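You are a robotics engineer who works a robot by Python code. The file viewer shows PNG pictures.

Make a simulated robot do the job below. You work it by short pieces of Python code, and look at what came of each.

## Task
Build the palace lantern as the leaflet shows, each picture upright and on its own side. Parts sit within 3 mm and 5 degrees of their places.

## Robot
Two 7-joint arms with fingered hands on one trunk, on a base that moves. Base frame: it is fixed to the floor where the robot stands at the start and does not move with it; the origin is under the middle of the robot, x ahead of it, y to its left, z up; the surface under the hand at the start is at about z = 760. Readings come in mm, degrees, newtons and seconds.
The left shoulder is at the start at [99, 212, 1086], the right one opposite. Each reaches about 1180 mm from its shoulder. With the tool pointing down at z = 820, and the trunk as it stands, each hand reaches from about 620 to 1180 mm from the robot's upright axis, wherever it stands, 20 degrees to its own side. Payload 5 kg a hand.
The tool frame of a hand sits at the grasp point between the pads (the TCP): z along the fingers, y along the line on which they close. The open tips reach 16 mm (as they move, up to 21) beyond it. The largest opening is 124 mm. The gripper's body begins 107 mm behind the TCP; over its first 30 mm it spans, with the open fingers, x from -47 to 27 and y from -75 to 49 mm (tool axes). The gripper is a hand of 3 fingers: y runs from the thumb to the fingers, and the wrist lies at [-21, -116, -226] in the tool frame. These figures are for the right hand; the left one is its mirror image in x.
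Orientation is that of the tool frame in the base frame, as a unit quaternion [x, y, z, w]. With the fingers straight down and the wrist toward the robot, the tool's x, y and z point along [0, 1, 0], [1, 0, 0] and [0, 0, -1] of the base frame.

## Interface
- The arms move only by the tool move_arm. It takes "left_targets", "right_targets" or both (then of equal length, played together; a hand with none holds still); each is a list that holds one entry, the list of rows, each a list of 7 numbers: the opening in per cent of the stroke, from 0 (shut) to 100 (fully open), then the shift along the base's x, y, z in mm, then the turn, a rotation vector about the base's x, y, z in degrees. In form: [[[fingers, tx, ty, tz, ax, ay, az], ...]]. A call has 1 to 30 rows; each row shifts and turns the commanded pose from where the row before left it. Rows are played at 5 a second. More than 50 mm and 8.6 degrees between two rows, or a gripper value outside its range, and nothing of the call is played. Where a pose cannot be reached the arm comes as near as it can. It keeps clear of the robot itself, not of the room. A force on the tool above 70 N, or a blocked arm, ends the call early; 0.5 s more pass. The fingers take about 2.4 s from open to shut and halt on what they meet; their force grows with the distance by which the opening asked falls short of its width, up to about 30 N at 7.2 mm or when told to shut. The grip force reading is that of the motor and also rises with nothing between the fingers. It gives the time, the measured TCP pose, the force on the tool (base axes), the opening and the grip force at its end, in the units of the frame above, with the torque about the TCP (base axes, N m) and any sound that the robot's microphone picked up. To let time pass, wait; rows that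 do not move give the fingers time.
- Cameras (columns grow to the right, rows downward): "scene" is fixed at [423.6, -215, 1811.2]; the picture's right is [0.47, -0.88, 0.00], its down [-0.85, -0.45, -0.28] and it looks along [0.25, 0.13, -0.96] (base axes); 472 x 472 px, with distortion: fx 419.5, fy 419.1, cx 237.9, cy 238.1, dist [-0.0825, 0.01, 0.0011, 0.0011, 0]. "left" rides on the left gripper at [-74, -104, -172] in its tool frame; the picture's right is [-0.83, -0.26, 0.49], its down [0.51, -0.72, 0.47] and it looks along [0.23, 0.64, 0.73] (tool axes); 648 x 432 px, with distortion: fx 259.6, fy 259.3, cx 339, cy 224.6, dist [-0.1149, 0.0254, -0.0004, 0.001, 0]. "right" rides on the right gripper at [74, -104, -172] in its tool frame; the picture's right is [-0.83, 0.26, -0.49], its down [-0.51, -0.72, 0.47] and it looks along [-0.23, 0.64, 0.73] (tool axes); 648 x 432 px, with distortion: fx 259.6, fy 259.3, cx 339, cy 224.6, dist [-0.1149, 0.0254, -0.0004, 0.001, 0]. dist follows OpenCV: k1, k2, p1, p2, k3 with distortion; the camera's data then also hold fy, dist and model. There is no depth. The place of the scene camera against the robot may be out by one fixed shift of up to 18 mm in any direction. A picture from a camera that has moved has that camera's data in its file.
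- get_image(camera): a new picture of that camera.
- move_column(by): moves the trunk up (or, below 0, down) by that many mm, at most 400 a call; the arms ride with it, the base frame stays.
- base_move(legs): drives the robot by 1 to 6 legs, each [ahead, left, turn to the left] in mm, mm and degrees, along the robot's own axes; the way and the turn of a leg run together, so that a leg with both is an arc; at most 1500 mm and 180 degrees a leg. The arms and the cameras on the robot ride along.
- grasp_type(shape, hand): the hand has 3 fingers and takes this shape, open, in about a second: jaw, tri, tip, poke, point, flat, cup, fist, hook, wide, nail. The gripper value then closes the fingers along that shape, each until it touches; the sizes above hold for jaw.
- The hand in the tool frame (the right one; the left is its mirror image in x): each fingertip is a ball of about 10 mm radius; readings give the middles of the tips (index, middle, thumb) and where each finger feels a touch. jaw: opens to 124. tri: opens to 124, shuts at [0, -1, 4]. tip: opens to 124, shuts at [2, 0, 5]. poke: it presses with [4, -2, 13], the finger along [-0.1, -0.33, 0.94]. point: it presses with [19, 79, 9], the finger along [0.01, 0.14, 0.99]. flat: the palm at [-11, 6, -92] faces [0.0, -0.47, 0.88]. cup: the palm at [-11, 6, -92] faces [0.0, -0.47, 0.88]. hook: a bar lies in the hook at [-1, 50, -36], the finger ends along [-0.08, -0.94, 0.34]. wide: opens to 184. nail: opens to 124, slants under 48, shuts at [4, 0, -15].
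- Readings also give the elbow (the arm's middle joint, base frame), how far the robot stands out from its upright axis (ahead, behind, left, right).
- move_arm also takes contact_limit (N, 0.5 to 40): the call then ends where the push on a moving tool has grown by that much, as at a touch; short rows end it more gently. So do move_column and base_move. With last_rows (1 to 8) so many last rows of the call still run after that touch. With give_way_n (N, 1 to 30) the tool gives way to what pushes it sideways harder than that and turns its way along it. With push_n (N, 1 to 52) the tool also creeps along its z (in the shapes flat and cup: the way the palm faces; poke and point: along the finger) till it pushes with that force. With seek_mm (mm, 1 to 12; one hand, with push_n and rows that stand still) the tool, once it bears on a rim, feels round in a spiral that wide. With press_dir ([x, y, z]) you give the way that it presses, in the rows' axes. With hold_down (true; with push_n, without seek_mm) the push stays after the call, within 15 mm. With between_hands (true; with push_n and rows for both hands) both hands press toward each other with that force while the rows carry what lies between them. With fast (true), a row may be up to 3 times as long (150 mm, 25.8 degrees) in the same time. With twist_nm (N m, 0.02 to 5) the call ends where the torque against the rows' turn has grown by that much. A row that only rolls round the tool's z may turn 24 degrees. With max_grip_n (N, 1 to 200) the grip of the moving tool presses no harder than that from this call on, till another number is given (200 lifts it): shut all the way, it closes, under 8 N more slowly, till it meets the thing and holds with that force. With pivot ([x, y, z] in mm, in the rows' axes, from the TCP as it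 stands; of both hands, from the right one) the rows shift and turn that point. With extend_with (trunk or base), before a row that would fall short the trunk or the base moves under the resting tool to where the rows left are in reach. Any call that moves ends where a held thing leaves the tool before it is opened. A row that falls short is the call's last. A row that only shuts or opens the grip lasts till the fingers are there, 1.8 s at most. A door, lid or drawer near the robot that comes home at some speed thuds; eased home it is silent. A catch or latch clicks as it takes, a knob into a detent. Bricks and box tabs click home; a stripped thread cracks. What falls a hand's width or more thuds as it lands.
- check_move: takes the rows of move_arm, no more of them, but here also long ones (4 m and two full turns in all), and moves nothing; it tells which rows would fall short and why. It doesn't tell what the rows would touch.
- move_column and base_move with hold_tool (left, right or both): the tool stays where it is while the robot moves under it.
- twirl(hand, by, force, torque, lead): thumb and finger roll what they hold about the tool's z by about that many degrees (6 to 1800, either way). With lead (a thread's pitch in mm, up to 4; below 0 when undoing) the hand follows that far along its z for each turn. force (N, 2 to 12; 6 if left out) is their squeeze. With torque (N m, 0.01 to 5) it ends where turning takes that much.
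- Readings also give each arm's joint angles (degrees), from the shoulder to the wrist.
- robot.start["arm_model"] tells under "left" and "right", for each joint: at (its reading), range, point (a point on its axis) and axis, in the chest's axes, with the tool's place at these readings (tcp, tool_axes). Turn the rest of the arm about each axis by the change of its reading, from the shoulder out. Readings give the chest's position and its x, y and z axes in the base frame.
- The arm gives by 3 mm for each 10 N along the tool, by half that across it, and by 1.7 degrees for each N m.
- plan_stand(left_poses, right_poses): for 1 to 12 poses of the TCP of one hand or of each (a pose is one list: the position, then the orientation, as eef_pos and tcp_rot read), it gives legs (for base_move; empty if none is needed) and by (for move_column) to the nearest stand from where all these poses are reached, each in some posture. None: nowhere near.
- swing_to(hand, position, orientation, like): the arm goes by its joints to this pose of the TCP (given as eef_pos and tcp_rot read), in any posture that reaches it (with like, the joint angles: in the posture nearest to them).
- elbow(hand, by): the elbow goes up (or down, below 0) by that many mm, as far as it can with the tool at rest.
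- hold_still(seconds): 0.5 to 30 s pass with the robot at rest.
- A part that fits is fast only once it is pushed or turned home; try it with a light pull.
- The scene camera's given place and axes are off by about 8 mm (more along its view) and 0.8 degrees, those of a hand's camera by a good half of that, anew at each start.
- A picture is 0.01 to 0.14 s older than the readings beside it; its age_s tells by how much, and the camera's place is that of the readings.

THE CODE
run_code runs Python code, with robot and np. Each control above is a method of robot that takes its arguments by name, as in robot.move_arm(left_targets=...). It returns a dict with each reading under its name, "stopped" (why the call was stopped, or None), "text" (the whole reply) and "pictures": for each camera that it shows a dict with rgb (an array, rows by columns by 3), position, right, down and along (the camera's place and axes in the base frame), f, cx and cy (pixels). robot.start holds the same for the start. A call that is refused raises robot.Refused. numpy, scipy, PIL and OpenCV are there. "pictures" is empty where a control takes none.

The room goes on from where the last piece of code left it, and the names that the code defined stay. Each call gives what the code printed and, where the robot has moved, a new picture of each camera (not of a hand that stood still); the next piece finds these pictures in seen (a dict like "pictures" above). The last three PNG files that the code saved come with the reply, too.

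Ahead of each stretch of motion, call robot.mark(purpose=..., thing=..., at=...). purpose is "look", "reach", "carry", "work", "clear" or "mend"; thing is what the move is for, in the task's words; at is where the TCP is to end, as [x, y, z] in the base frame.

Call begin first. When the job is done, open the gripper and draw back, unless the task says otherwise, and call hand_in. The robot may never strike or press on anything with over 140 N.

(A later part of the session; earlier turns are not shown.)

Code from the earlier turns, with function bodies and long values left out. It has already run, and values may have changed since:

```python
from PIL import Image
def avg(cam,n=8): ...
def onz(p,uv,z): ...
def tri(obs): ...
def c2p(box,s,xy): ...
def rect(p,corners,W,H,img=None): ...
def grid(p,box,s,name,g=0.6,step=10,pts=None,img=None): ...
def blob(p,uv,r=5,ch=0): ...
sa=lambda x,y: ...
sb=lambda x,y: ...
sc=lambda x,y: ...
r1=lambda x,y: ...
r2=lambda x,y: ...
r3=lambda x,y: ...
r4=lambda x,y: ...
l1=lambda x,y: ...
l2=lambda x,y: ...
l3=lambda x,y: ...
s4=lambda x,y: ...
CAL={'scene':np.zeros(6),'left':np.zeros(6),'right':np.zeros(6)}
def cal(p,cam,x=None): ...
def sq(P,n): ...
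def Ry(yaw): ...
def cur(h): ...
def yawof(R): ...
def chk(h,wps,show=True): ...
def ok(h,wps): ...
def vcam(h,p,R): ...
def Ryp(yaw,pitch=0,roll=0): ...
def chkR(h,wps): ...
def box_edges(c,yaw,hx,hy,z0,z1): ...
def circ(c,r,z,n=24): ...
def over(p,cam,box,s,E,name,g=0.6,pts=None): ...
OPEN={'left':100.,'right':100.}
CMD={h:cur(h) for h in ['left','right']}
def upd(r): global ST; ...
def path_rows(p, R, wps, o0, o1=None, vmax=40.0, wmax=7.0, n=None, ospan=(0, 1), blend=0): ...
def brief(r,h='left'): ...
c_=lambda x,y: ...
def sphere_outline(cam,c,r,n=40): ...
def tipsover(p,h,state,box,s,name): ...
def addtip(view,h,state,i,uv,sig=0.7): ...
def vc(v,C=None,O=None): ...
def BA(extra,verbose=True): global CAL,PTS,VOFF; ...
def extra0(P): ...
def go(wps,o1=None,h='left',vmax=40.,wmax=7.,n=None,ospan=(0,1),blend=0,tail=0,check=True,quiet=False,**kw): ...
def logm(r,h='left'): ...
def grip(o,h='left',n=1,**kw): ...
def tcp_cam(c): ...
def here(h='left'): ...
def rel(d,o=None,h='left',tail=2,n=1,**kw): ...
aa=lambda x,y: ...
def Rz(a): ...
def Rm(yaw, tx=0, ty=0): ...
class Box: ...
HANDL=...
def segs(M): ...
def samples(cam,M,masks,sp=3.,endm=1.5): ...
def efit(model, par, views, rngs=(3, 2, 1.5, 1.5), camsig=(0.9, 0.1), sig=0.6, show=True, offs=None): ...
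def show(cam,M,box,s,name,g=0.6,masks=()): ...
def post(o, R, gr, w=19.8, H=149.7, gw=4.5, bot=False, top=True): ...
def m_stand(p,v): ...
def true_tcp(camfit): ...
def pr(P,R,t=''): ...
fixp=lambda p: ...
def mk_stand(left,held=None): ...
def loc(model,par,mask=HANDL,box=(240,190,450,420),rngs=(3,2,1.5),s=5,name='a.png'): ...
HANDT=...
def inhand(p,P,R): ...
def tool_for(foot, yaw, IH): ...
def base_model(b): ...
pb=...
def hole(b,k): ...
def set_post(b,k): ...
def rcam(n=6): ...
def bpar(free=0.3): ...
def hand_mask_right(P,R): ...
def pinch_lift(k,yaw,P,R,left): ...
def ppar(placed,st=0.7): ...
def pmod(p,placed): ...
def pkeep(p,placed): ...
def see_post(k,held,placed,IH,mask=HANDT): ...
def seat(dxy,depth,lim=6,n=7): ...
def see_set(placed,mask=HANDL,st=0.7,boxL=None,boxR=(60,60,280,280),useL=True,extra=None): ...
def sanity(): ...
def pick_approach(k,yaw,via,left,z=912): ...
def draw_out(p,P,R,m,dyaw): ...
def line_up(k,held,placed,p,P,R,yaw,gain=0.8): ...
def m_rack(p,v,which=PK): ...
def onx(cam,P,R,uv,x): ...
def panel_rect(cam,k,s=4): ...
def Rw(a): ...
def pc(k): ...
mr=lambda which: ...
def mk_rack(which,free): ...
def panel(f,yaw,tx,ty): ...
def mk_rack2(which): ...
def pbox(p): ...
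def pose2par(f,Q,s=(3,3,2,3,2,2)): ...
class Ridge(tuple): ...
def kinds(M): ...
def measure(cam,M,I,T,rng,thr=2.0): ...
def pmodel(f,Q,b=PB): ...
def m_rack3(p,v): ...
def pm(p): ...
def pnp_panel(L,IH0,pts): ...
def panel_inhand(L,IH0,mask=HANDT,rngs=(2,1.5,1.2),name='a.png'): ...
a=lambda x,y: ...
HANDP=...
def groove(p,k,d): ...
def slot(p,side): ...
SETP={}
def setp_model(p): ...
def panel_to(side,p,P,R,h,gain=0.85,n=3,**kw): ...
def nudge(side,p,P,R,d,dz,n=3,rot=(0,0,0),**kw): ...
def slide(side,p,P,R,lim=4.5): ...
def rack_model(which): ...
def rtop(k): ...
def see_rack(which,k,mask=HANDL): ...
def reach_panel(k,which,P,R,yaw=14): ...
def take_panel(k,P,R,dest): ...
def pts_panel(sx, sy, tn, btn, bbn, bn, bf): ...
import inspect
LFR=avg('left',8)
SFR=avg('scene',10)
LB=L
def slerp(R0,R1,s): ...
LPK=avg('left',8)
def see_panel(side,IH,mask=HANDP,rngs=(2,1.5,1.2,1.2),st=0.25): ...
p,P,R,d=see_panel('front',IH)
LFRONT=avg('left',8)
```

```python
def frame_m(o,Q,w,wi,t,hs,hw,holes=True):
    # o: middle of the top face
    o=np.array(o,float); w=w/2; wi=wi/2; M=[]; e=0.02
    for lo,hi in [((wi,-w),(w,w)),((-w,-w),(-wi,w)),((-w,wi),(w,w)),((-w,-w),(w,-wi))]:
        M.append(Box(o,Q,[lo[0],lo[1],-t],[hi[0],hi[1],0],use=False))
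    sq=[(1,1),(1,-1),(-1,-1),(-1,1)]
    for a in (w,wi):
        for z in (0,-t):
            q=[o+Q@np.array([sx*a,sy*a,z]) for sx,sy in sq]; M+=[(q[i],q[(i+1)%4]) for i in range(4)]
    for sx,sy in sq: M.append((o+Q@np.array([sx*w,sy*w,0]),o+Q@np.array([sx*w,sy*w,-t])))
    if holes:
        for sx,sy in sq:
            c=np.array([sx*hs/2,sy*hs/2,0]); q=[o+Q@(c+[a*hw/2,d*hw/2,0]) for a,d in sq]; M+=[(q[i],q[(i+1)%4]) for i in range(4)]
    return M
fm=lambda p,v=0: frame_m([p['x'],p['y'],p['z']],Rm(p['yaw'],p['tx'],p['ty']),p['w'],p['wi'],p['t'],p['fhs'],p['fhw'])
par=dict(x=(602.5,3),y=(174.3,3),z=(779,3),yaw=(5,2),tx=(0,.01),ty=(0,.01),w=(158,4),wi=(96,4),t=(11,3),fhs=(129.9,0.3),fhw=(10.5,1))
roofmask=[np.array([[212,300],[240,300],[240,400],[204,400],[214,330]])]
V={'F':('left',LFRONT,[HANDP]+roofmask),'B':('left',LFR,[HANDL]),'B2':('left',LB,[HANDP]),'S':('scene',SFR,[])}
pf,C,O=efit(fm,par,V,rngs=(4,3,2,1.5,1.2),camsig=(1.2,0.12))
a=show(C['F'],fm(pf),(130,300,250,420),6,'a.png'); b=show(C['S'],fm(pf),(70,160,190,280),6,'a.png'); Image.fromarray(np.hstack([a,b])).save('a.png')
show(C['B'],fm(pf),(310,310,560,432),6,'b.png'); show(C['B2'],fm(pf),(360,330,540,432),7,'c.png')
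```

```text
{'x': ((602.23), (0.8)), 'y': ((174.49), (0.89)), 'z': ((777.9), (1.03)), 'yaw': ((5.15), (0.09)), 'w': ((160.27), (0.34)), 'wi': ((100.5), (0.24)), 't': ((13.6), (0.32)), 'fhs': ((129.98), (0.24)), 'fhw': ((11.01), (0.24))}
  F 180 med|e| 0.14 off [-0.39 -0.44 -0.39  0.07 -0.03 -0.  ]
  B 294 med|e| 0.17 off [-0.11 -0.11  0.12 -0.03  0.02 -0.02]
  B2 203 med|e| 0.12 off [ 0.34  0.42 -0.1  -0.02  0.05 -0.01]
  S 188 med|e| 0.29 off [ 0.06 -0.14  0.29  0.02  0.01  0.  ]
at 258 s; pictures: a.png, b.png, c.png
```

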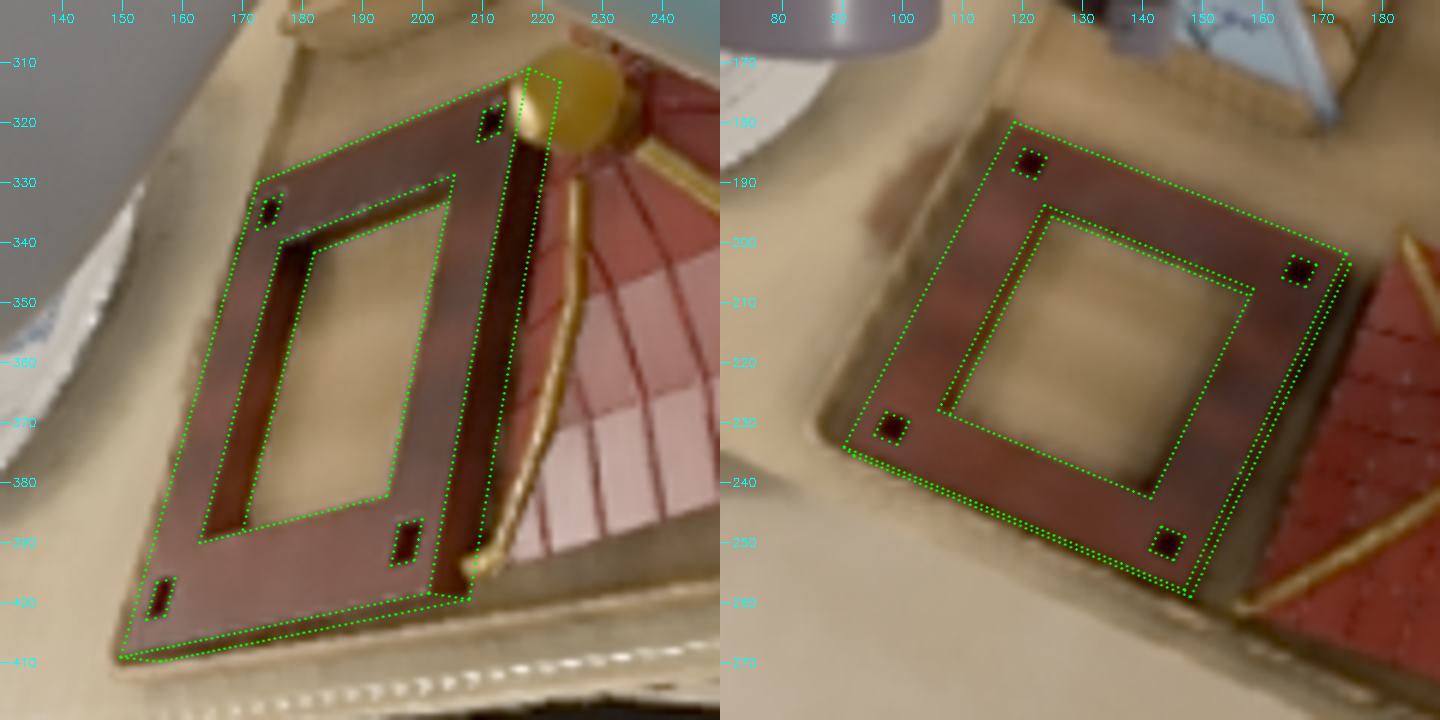

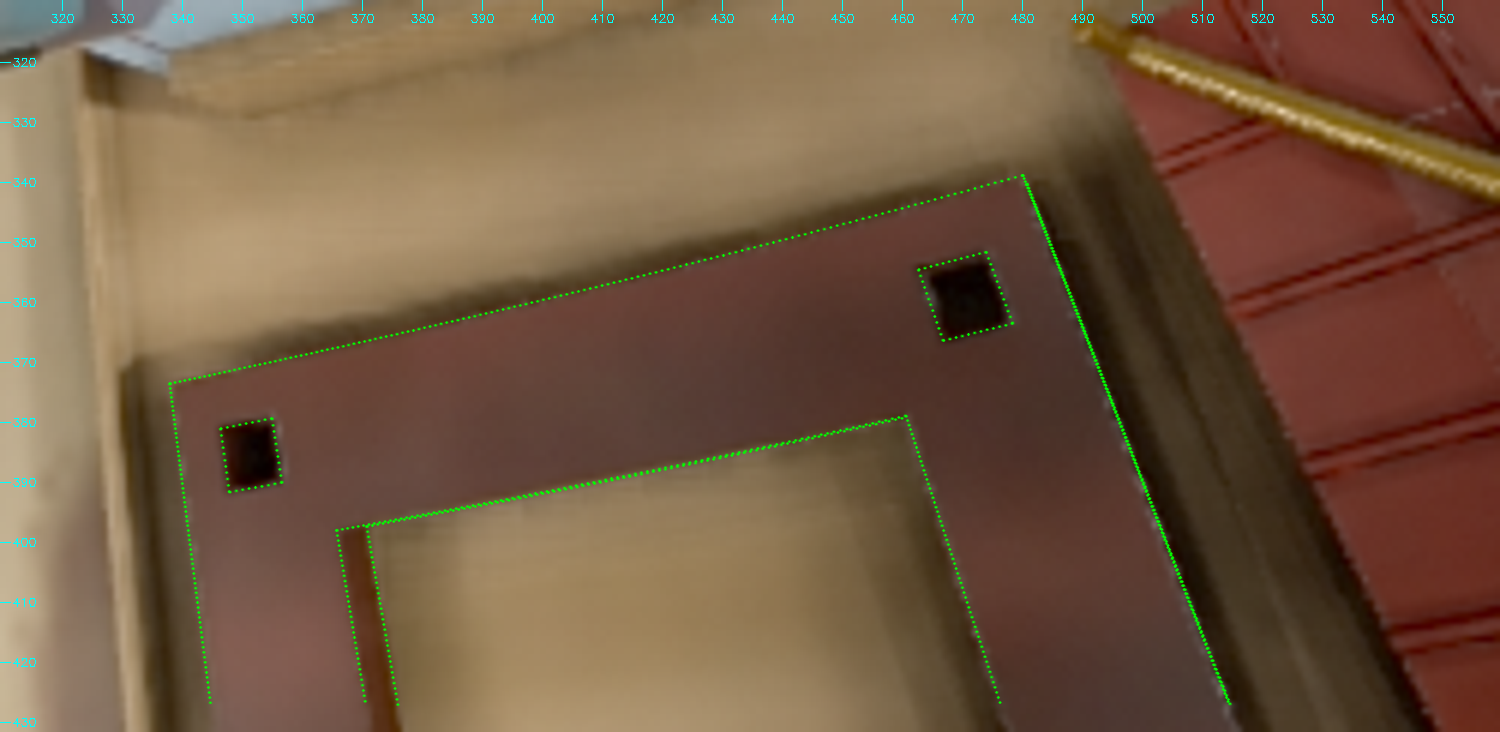

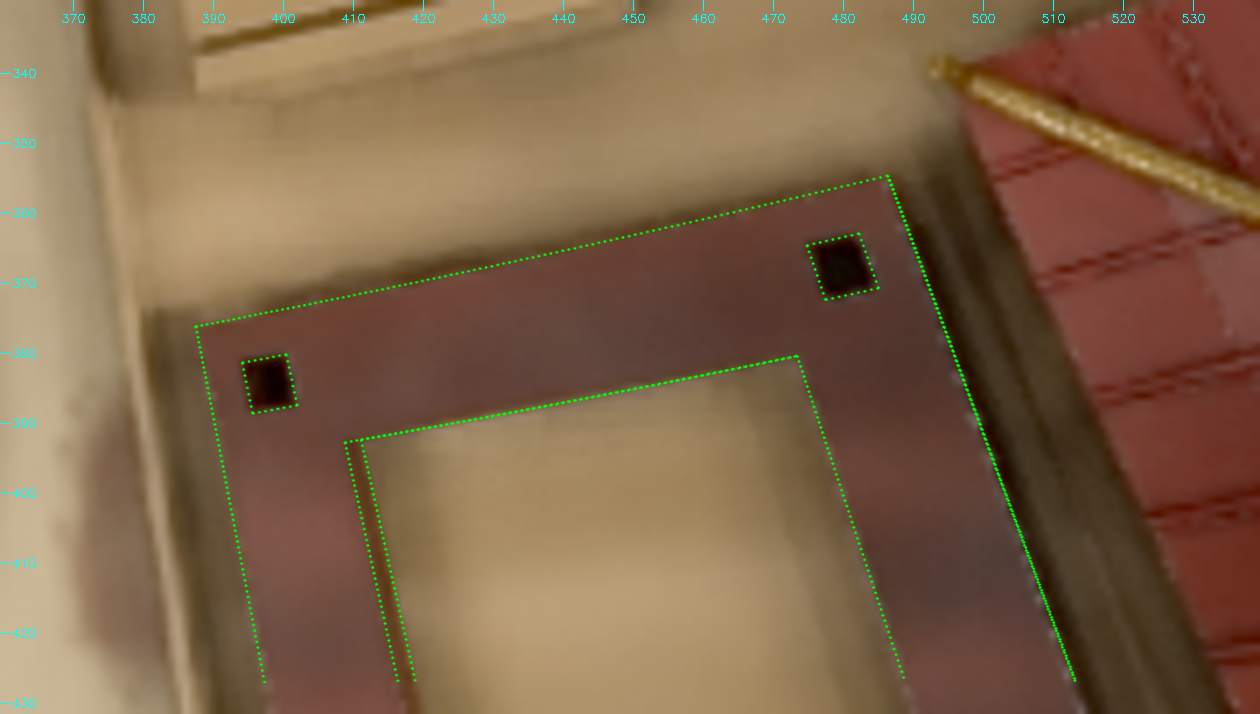

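```python
FB={k:float(pf[k]) for k in ['w','wi','t','fhs','fhw']}; FR0={k:float(pf[k]) for k in ['x','y','z','yaw']}
def rk(p,v=0):
    return [Box([p['rx'],p['ry'],p['rz']],Rz(3.56),[0,-p['rw']/2,-p['rh']],[130,p['rw']/2,0],skip=())]
for nm,pic,box in [('a.png',LPK,(320,280,470,410)),('b.png',LB,(370,270,480,360)),('c.png',LFR,(310,270,450,350))]:
    grid(pic,box,8,nm)
```

```text
at 258 s; pictures: a.png, b.png, c.png
```

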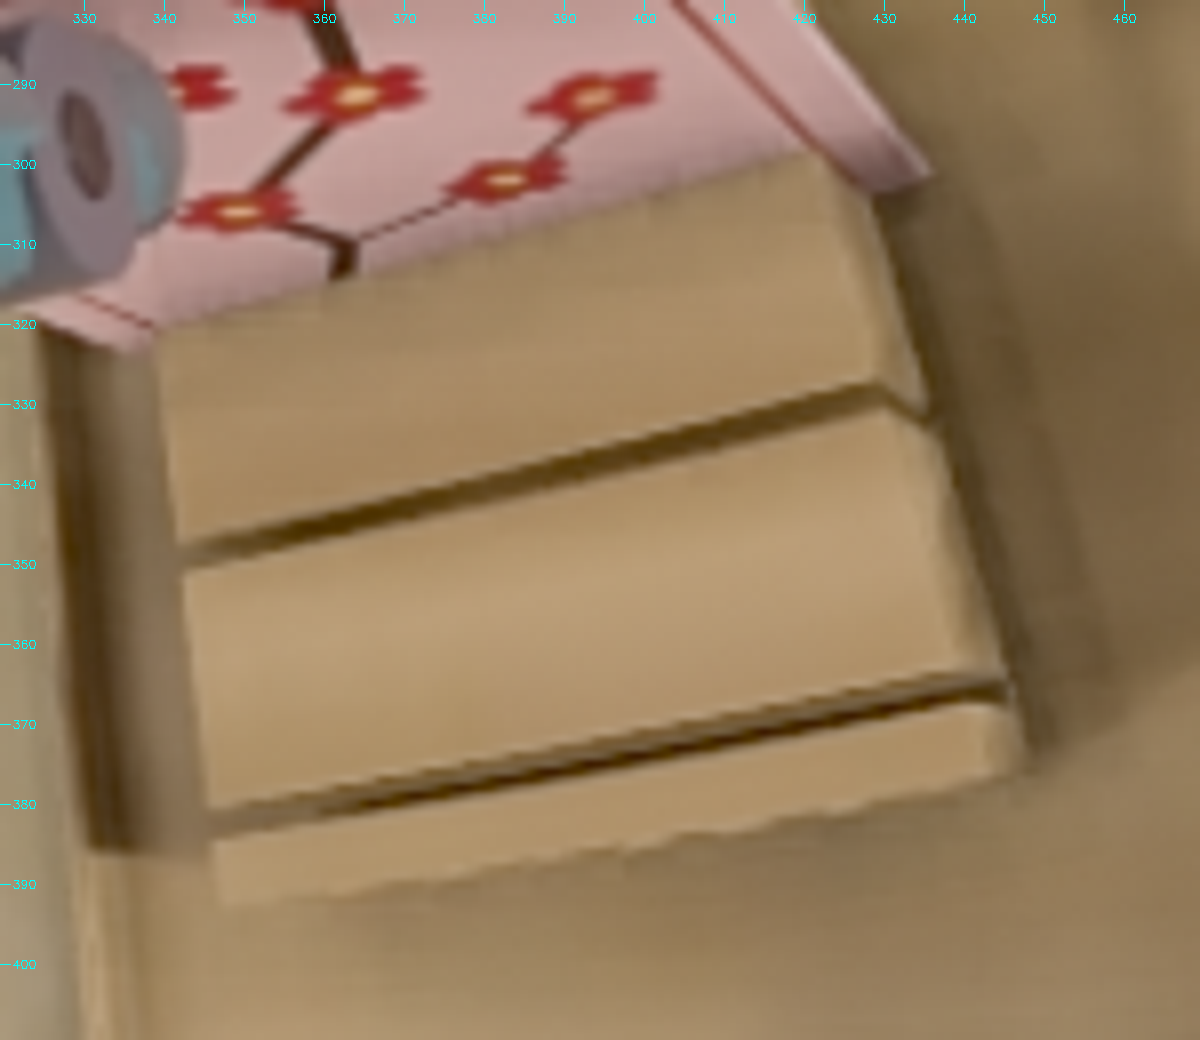

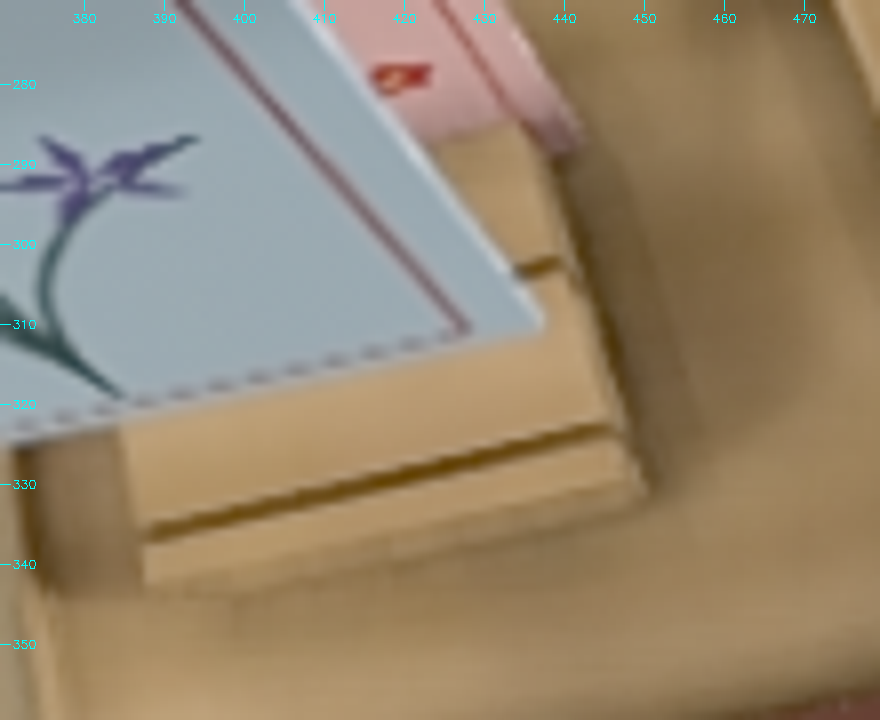

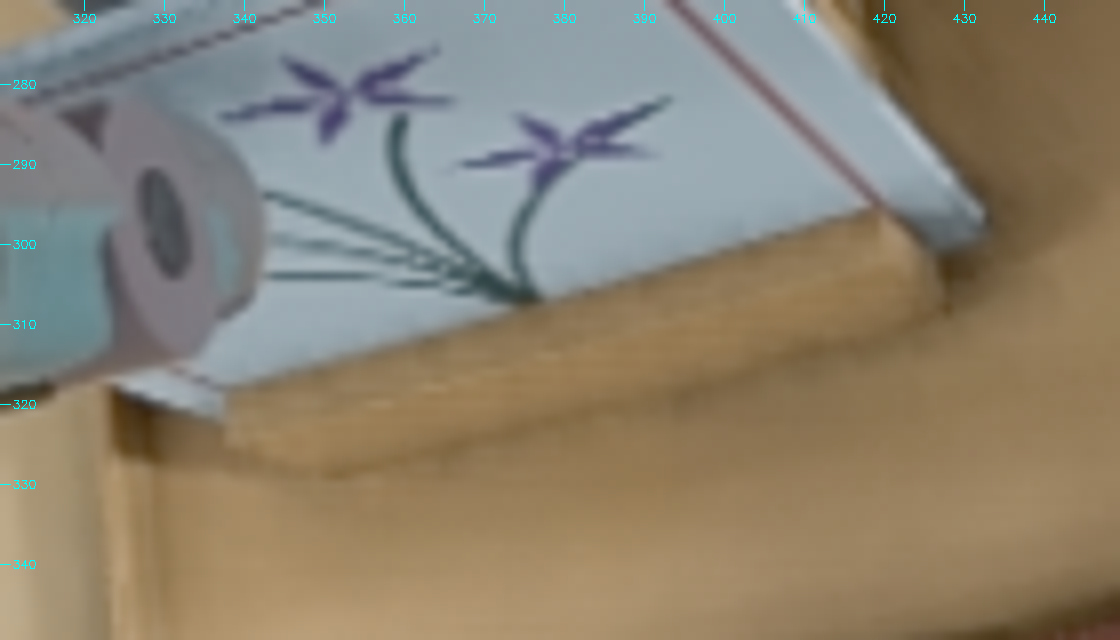

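```python
cA,cB,cC=cal(LPK,'left'),cal(LB,'left'),cal(LFR,'left')
print(tri([(cA,c2p((320,280),8,(222,905))),(cB,c2p((370,270),8,(145,588))),(cC,c2p((310,270),8,(228,442)))]))
print(tri([(cA,c2p((320,280),8,(995,775))),(cB,c2p((370,270),8,(625,478))),(cC,c2p((310,270),8,(900,260)))]))
for z in (764,766,768): print(onz(cC,c2p((310,270),8,(335,478)),z),onz(cC,c2p((310,270),8,(945,312)),z))
Q=Rz(FR0['yaw']); o=np.array([FR0['x'],FR0['y'],FR0['z']]); print('bar mid',o+Q@[65,0,0],'outer',o+Q@[80,0,0])
```

```text
(array([726.68, 249.69, 791.33]), [0.9915570678608202, 0.5754506394770083, 0.6467493229607273])
(array([733.2 , 147.05, 791.43]), [0.925645250236054, 0.9536876341591949, 0.10144063238147223])
[[725.54 246.24 764.  ]] [[732.25 147.32 764.  ]]
[[725.08 245.26 766.  ]] [[731.74 146.98 766.  ]]
[[724.62 244.28 768.  ]] [[731.24 146.65 768.  ]]
bar mid [666.97 180.32 777.9 ] outer [681.91 181.67 777.9 ]
at 258 s; pictures: none, as the robot has not moved
```

```python
robot.mark(purpose='clear',thing='pink panel',at=(P+[0,0,65]).tolist())
SETP['front']=1
grip(14,n=2)
CMD['left']=(P,R)
go([(P+[0,0,65],R)],vmax=20,quiet=True); print(sanity())
bar=o+Q@[65,0,0]; Rg=Ry(FR0['yaw'])
robot.mark(purpose='reach',thing='top frame',at=[bar[0],bar[1],780])
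r=upd(robot.grasp_type(shape='tri',hand='left')); OPEN['left']=100; brief(r)
P1=CMD['left'][0]
r=go([(np.array([610,-100,1000.]),slerp(R,Rg,0.5)),(np.r_[bar[:2]+[-5,-20],900],Rg),(np.r_[bar[:2],850],Rg),(np.r_[bar[:2],815],Rg)],o1=34,blend=0.7,tail=2,ospan=(0,0.8))
print(sanity())
def fpar(s=(1,1,0.7,0.3)): return {**{k:(FR0[k],v) for k,v in zip(['x','y','z','yaw'],s)},'tx':(0,.01),'ty':(0,.01),**{k:(v,.01) for k,v in FB.items()}}
L=avg('left',8); grid(L,(200,170,560,432),4,'b.png')
```

```text
left t 260.0 stop: None pos [ 584.7 -258.1  930.1] yaw 12.06 zaxis [6.95 1.14] F [-1.0, 0.4, -0.3] T [0.03, 0.02, 0.0] w 20.5 g 0.0
    left_mean force : [0.05, -0.07, 0.24]
    right_mean force : [0.05, -0.04, -0.08]
    left joints allow a turn about the tool's z of : [270.0, -60.0]
    tips [[-1.6, 18.9, 5.2], [12.8, -5.2, -58.0], [0.1, -20.4, 2.9]] elbow [552.2, 152.9, 1224.7] J [144.6, -2.6, -96.0, 109.7, 67.7, -101.6, 122.0]
[-0.09 -0.7   1.74]
left t 262.3 stop: None pos [ 585.2 -258.4  995.8] yaw 12.06 zaxis [6.95 1.14] F [0.3, 0.4, 0.3] T [0.02, 0.02, 0.01] w 117.6 g 0.2
    tips [[-11.3, 70.8, 3.6], [13.0, 63.8, 6.6], [-0.6, -70.3, 1.9]] elbow [542.4, 161.8, 1260.1] J [147.7, -1.6, -91.7, 108.0, 71.4, -103.3, 118.3]
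left t 266.1 stop: None pos [667.6 179.7 814.1] yaw 5.27 zaxis [0.24 0.09] F [0.9, 0.2, 0.7] T [0.02, -0.01, 0.0] w 43.4 g 0.0
    left_mean force : [-0.19, -0.35, 0.39]
    right_mean force : [0.05, -0.22, -0.75]
    left joints allow a turn about the tool's z of : [240.0, -90.0]
    tips [[-12.0, 31.2, 5.0], [11.9, 30.8, 5.3], [0.1, -30.5, 3.2]] elbow [381.0, 595.1, 1110.9] J [132.9, 57.4, -104.1, 130.3, 49.8, -75.7, 85.5]
    cmd [666.97 180.32 815.  ] mount [ -72.11 -103.64 -173.24]
[ 0.62 -0.58 -0.67]
at 266 s; pictures: scene, left, b.png
```

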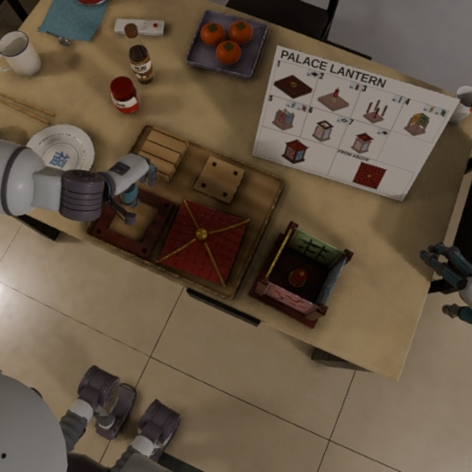

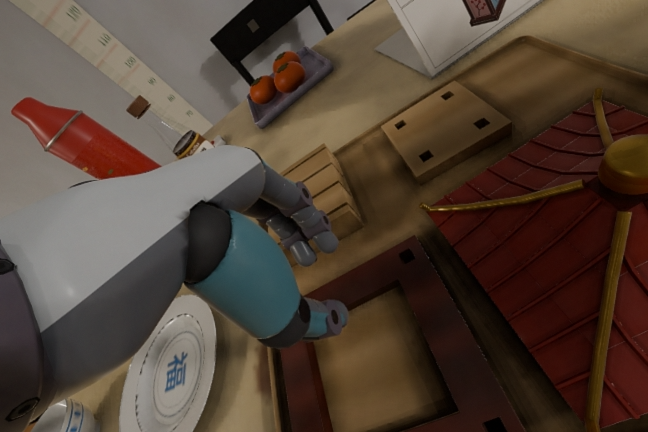

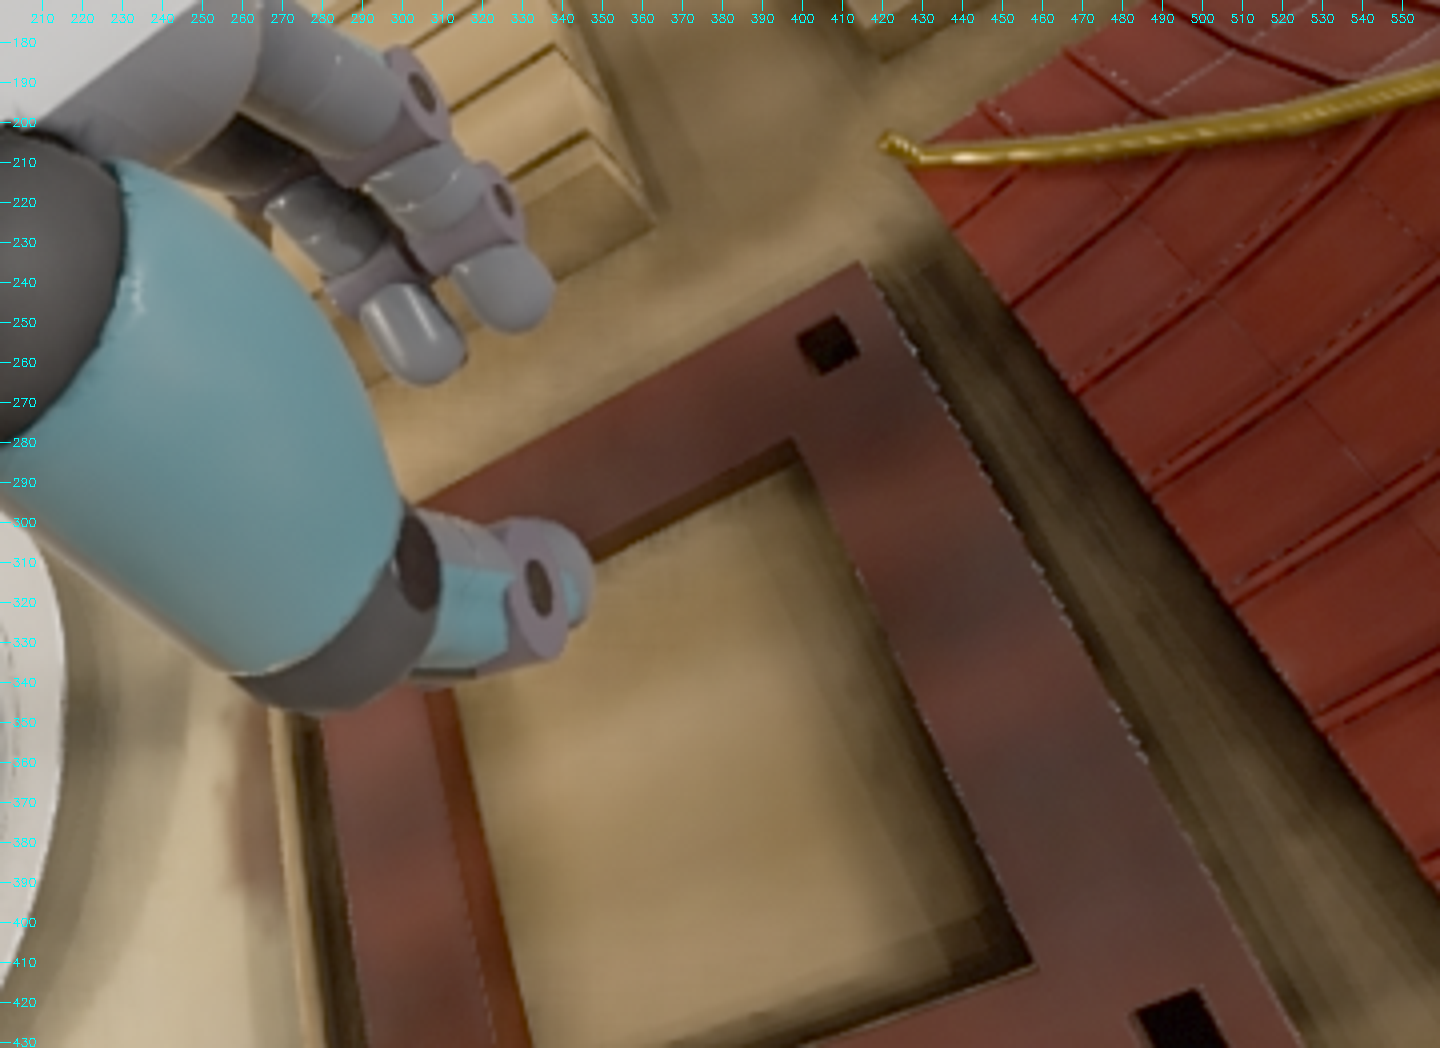

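```python
LF3=L; S3=avg('scene',10)
HANDF=np.array([[0,210],[110,172],[225,140],[262,145],[275,168],[305,180],[333,213],[342,245],[335,258],[318,270],[300,272],[306,292],[335,295],[352,306],[352,325],[338,340],[305,346],[280,354],[255,345],[185,300],[120,375],[50,410],[0,432]])
V={'F':('left',LFRONT,[HANDP]+roofmask),'B':('left',LFR,[HANDL]),'B2':('left',LB,[HANDP]),'S':('scene',SFR,[]),'L':('left',L,[HANDF])}
par.update(x=(602.3,3),y=(174.4,3),z=(778,2),w=(160,1),wi=(100,1),t=(13.6,2))
pf,C,O=efit(fm,par,V,rngs=(3,2,1.5,1.2),camsig=(1.2,0.12))
FB={k:float(pf[k]) for k in ['w','wi','t','fhs','fhw']}; FR0={k:float(pf[k]) for k in ['x','y','z','yaw']}
P,R=true_tcp(C['L']); pr(P,R,'fit'); show(C['L'],fm(pf),(250,210,550,432),4.5,'a.png',masks=[HANDF])
Q=Rz(FR0['yaw']); o=np.array([FR0['x'],FR0['y'],FR0['z']]); bar=o+Q@[65,0,0]; print('bar top in tool',R.inv().apply(bar-P))
grid(L,(400,70,648,432),3,'b.png')
```

```text
{'x': ((602.56), (0.68)), 'y': ((174.45), (0.72)), 'z': ((777.51), (0.79)), 'yaw': ((5.14), (0.08)), 'w': ((160.37), (0.27)), 'wi': ((100.07), (0.19)), 't': ((12.94), (0.19)), 'fhs': ((130.01), (0.22)), 'fhw': ((11.09), (0.15))}
  F 179 med|e| 0.16 off [-0.15 -0.5  -0.24  0.08 -0.02  0.  ]
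  B 295 med|e| 0.17 off [ 0.08 -0.14  0.32 -0.01  0.03 -0.02]
  B2 199 med|e| 0.12 off [ 0.5   0.49  0.16 -0.01  0.07 -0.01]
  S 188 med|e| 0.28 off [ 0.12 -0.18  0.34  0.03  0.02  0.01]
  L 407 med|e| 0.19 off [-0.55  0.19 -0.76  0.12 -0.03 -0.11]
fit [667.42 179.98 815.44] yaw 5.25 z [0.24 0.01]
bar top in tool [ 0.31 -0.25 37.93]
at 266 s; pictures: a.png, b.png
```

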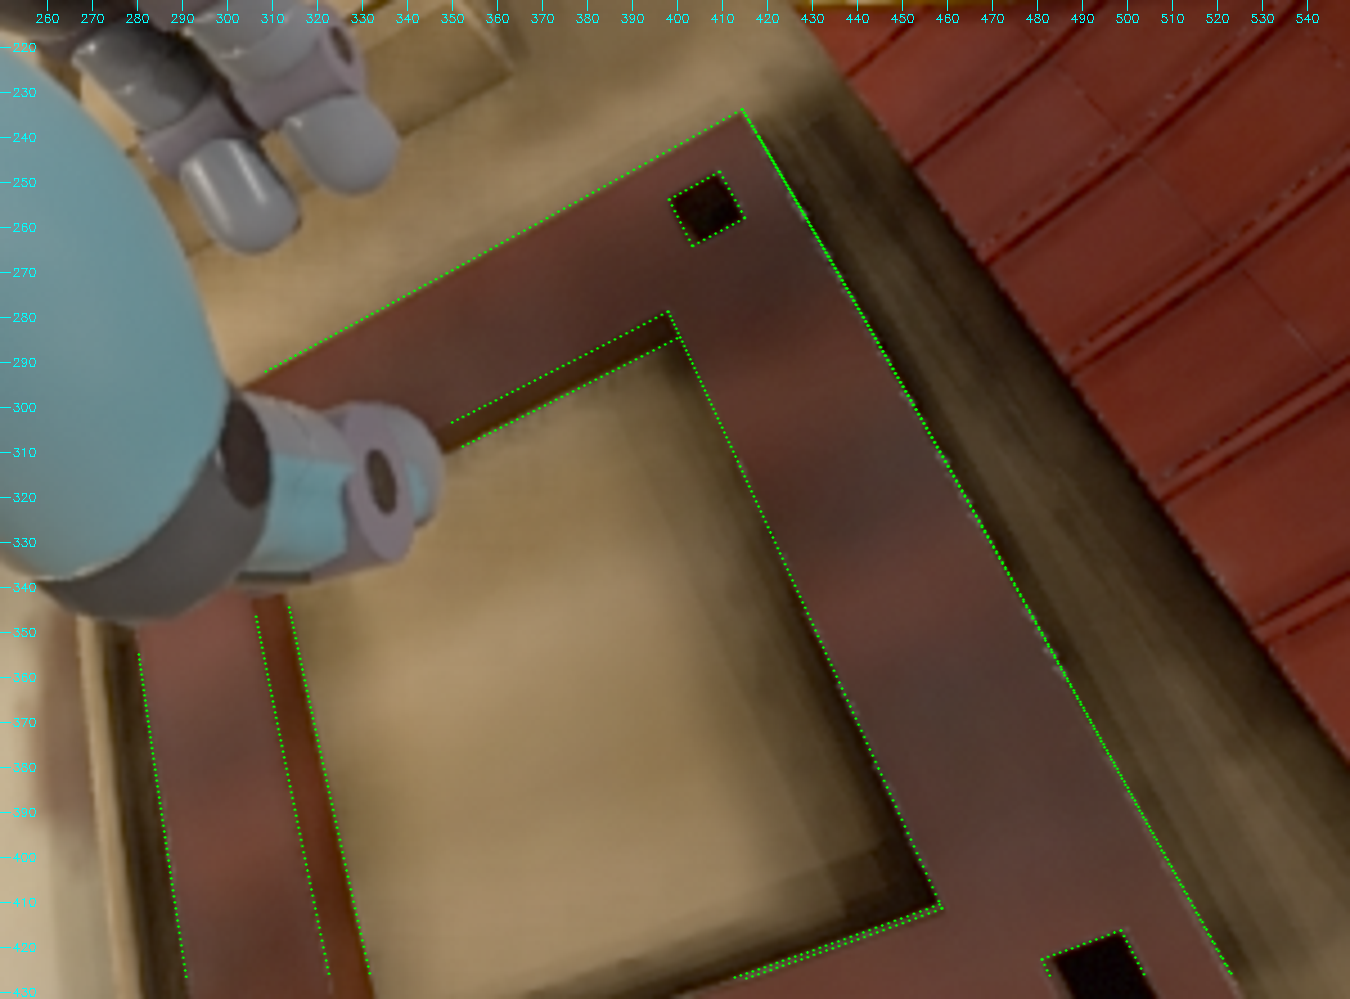

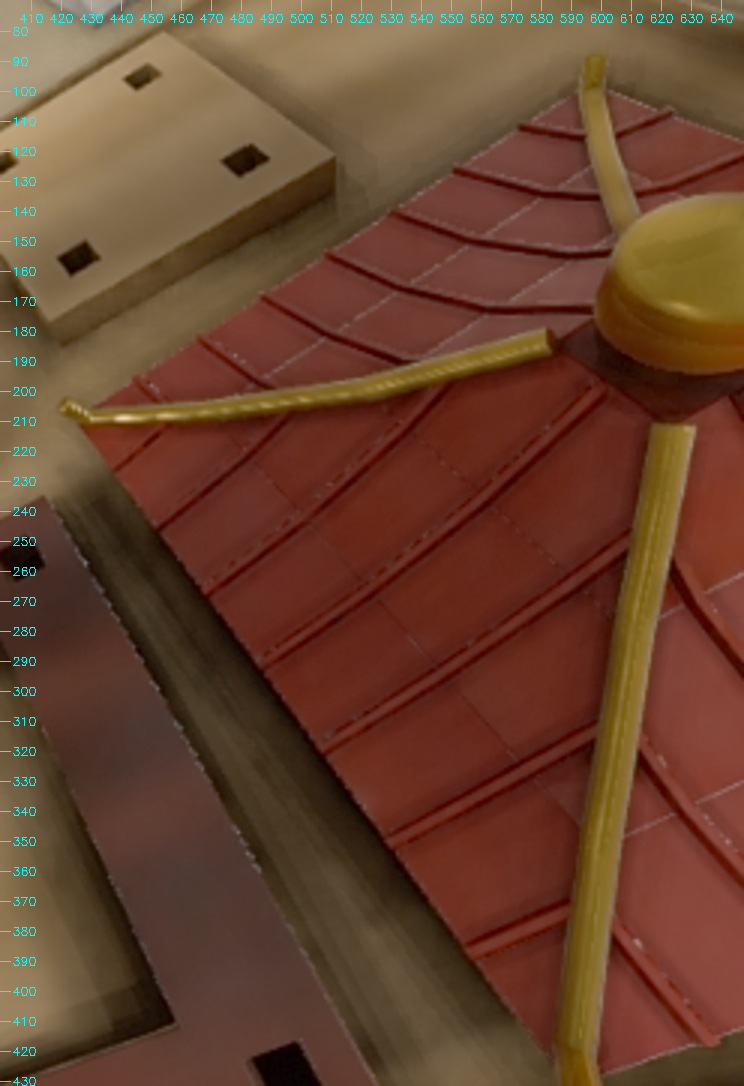

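```python
CMD['left']=(P,R); Rg=Ryp(FR0['yaw'],1.8)
t=bar-Rg.apply([0,0.3,4]); t[2]=0
r=go([(t+[0,0,797],Rg),(t+[0,0,784],Rg)],vmax=10,contact_limit=2.5,quiet=True); print(r['stopped'])
if not r['stopped']:
    r=go([(t+[0,0,775.5],Rg)],n=7,contact_limit=2.5,tail=2)
L=avg('left',8)
pq,C,O=efit(fm,fpar((.3,.3,.2,.2)),{'L':('left',L,[HANDF])},rngs=(3,2,1.5),camsig=(1.2,0.12))
P,R=true_tcp(C['L']); pr(P,R,'fit'); show(C['L'],fm(pq),(250,180,550,432),4.5,'a.png',masks=[HANDF]); print('bar top in tool',R.inv().apply(bar-P))
```

```text
None
left t 269.5 stop: stopped in row 6 (left hand): the force on the tool changed by as much as was asked; the commanded pose now lies on the row's line, as far along as the tool got pos [666.9 179.9 782.3] yaw 5.03 zaxis [1.45 0.23] F [-0.3, 0.3, 0.0] T [0.02, -0.03, -0.04] w 43.4 g 0.0
    left joints allow a turn about the tool's z of : [240.0, -90.0]
    stopped in row 6 (left hand) : the force on the tool changed by as much as was asked; the commanded pose now lies on the row's line, as far along as the tool got
    tips [[-12.0, 31.2, 5.0], [11.9, 30.8, 5.3], [0.6, -32.7, 2.6]] elbow [386.9, 594.3, 1091.8] J [130.3, 57.2, -106.2, 130.6, 43.9, -74.4, 88.2]
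    cmd [666.9 179.9 782.3] mount [ -72.05 -104.41 -171.65]
{'x': ((602.57), (0.29)), 'y': ((174.46), (0.29)), 'z': ((777.49), (0.2)), 'yaw': ((5.06), (0.11))}
  L 412 med|e| 0.17 off [-0.13 -0.09 -0.55  0.09 -0.04 -0.08]
fit [666.49 180.04 782.1 ] yaw 5.10 z [1.58 0.19]
bar top in tool [0.16 0.7  4.62]
at 270 s; pictures: scene, left, a.png
```

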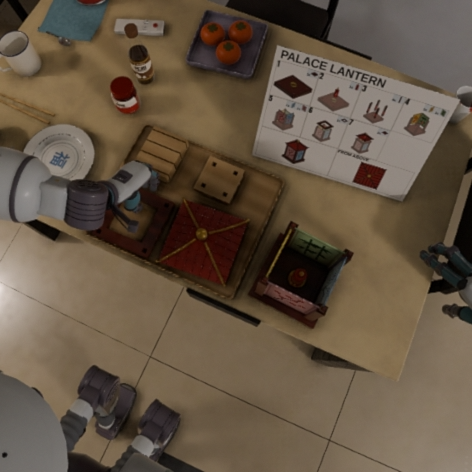

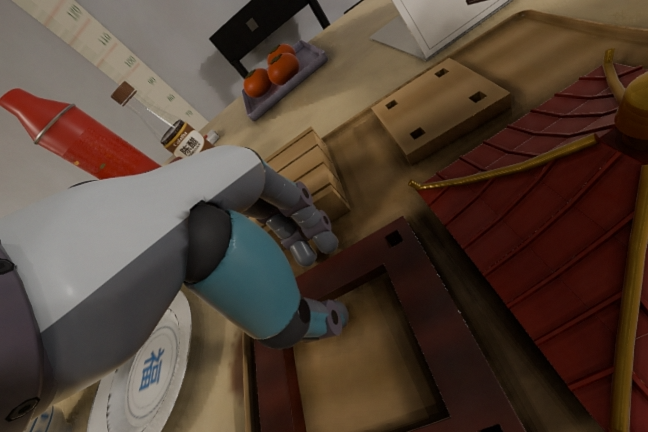

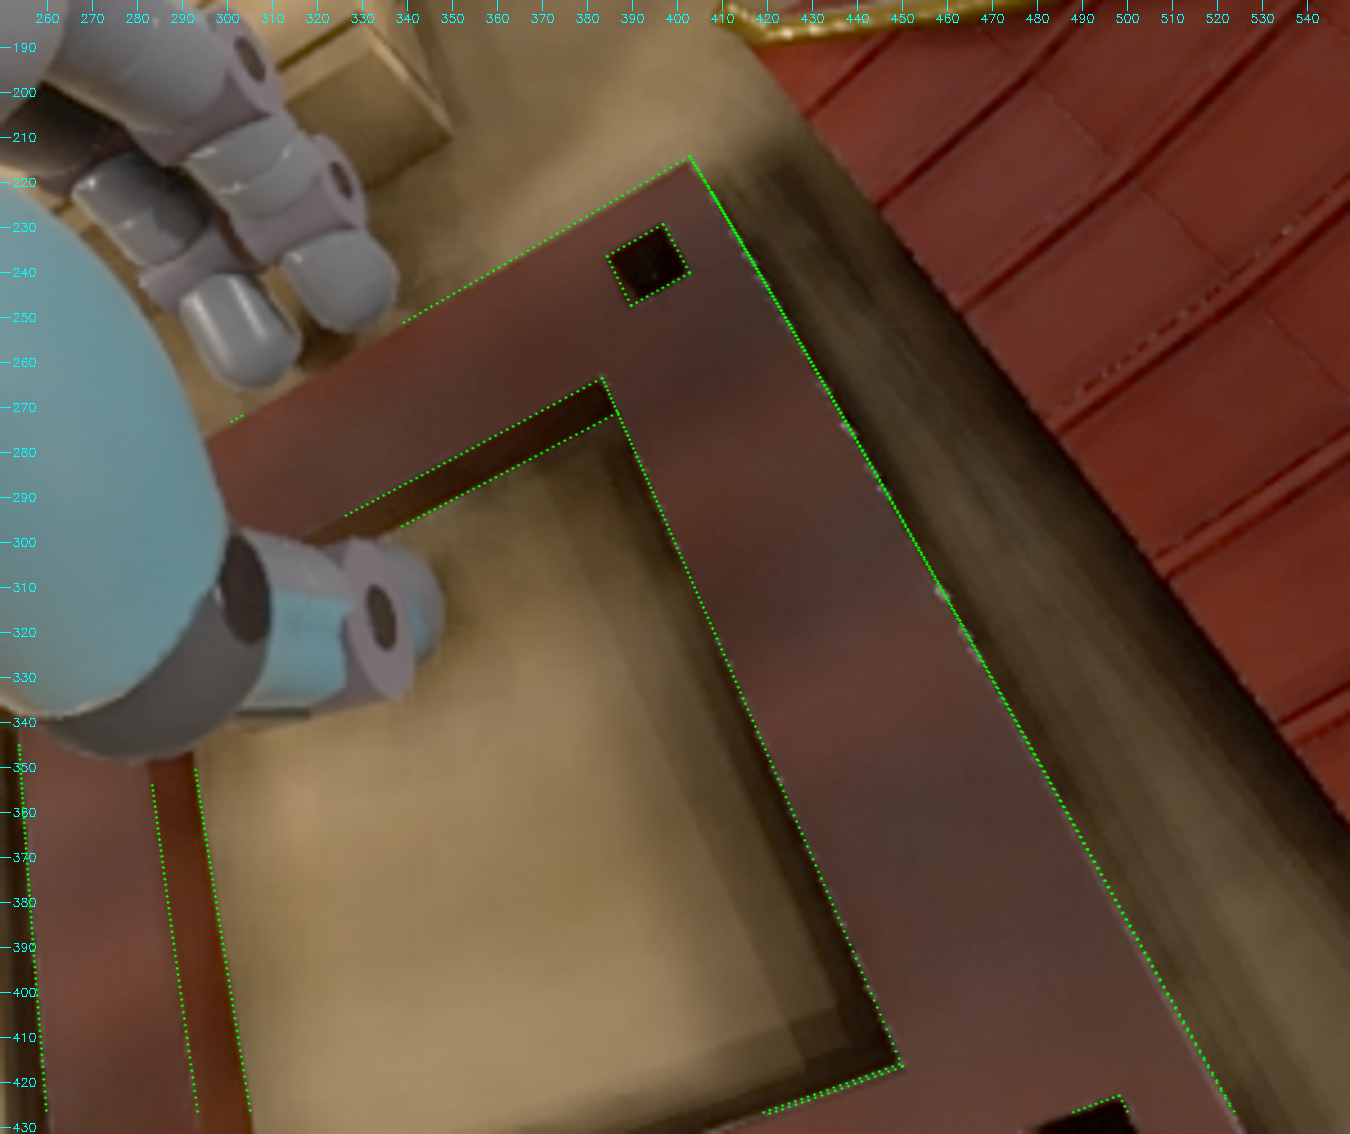

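```python
r=rel([0,0,-3],n=3,tail=2,contact_limit=8); print(r['left_fingertips'])
L=avg('left',8)
pq,C,O=efit(fm,fpar((.3,.3,.2,.2)),{'L':('left',L,[HANDF])},rngs=(3,2,1.5),camsig=(1.2,0.12))
P,R=true_tcp(C['L']); pr(P,R,'fit'); show(C['L'],fm(pq),(250,180,450,350),6,'a.png',masks=[HANDF]); print('bar top in tool',R.inv().apply(bar-P))
```

```text
rel [0, 0, -3] stop None tcp [666.77 180.38 781.06] F [0.1, 0.37, 7.39] T [-0.05, 0.17, -0.02] heard None w 42.0 g 0.0 touch [None, [10.8, 63.1, -17.6], [-5.1, -36.9, 16.2]]
[[-12.0, 31.2, 5.0], [11.9, 30.8, 5.3], [0.0, -31.2, 3.8]]
{'x': ((602.6), (0.29)), 'y': ((174.47), (0.29)), 'z': ((777.48), (0.2)), 'yaw': ((5.19), (0.11))}
  L 408 med|e| 0.18 off [-0.09 -0.03 -1.22  0.11 -0.03 -0.05]
fit [666.4  179.99 782.16] yaw 5.20 z [1.28 0.08]
bar top in tool [0.2  0.81 4.68]
at 271 s; pictures: scene, a.png
```

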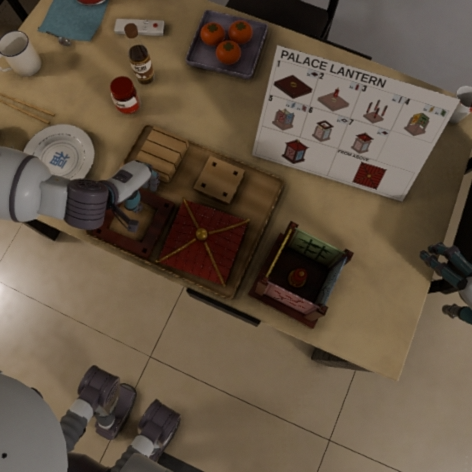

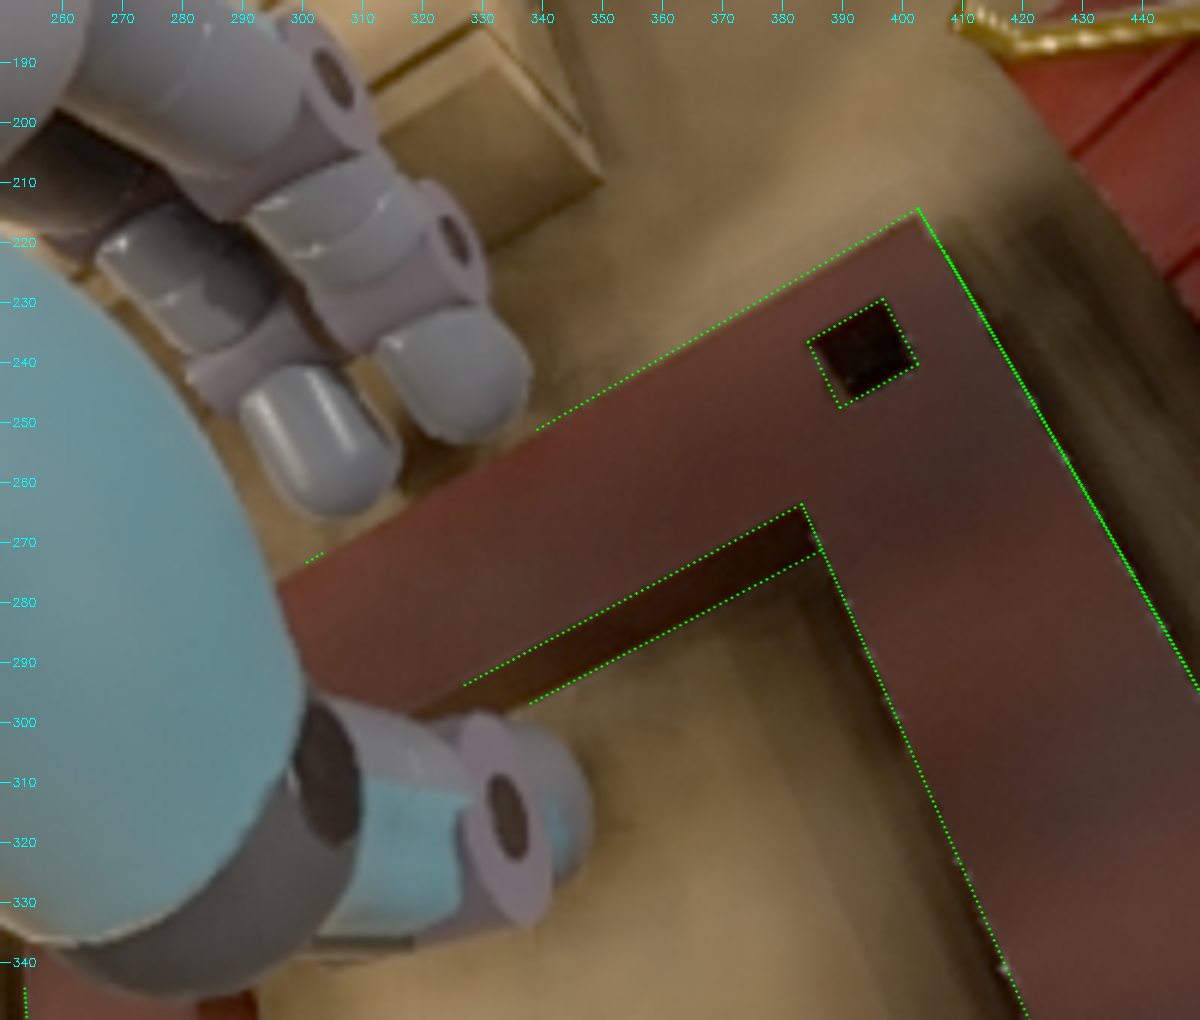

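```python
rows=[[26.,0,0,0,0,0,0],[26.,0,0,0,0,0,0],[26.,0.2,0,-0.3,-0.07,0.8,0],[26.,0.2,0,-0.3,-0.07,0.8,0],[26.,0,0,0,0,0,0],[26.,0,0,0,0,0,0]]
r=upd(robot.move_arm(left_targets=[rows],max_grip_n=22)); OPEN['left']=26; brief(r)
def see_tray():
    L=avg('left',8)
    pq,C,O=efit(fm,fpar((1,1,.2,.5)),{'L':('left',L,[HANDF])},rngs=(3,2,1.5),camsig=(1.2,0.12))
    P,R=true_tcp(C['L']); pr(P,R,'fit'); show(C['L'],fm(pq),(250,180,450,350),6,'a.png',masks=[HANDF])
    b=np.array([pq['x'],pq['y'],pq['z']])+Rz(pq['yaw'])@[65,0,0]; print('bar top in tool',R.inv().apply(b-P))
    print('tips above bar top',(P+R.apply(np.array(r['left_fingertips'])))[:,2]-pq['z']); return pq,P,R
pq,P,R=see_tray()
```

```text
left t 272.6 stop: None pos [666.5 180.4 780.7] yaw 5.03 zaxis [0.08 0.08] F [0.4, -0.9, 6.9] T [-0.01, 0.04, 0.01] w 32.1 g 1.5
    left_mean force : [-0.7, -0.17, 6.93]
    left_touch : [[-16.5, 21.9, 12.8], None, [-2.8, -22.6, 11.0]]
    right_mean force : [-0.03, -0.07, 0.26]
    left joints allow a turn about the tool's z of : [240.0, -90.0]
    tips [[-12.2, 23.9, 4.0], [11.9, 25.0, 4.1], [-0.4, -24.2, 3.0]] elbow [386.5, 593.8, 1092.3] J [130.4, 57.1, -105.9, 129.7, 46.0, -74.0, 87.0]
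{'x': ((602.66), (0.78)), 'y': ((174.37), (0.77)), 'z': ((777.5), (0.2)), 'yaw': ((5.15), (0.12))}
  L 405 med|e| 0.16 off [-0.16  0.09 -0.18  0.07 -0.03 -0.04]
fit [666.62 179.94 780.67] yaw 5.03 z [0.01 0.06]
bar top in tool [0.19 0.8  3.17]
tips above bar top [-0.84 -0.92  0.16]
at 273 s; pictures: scene, left, a.png
```

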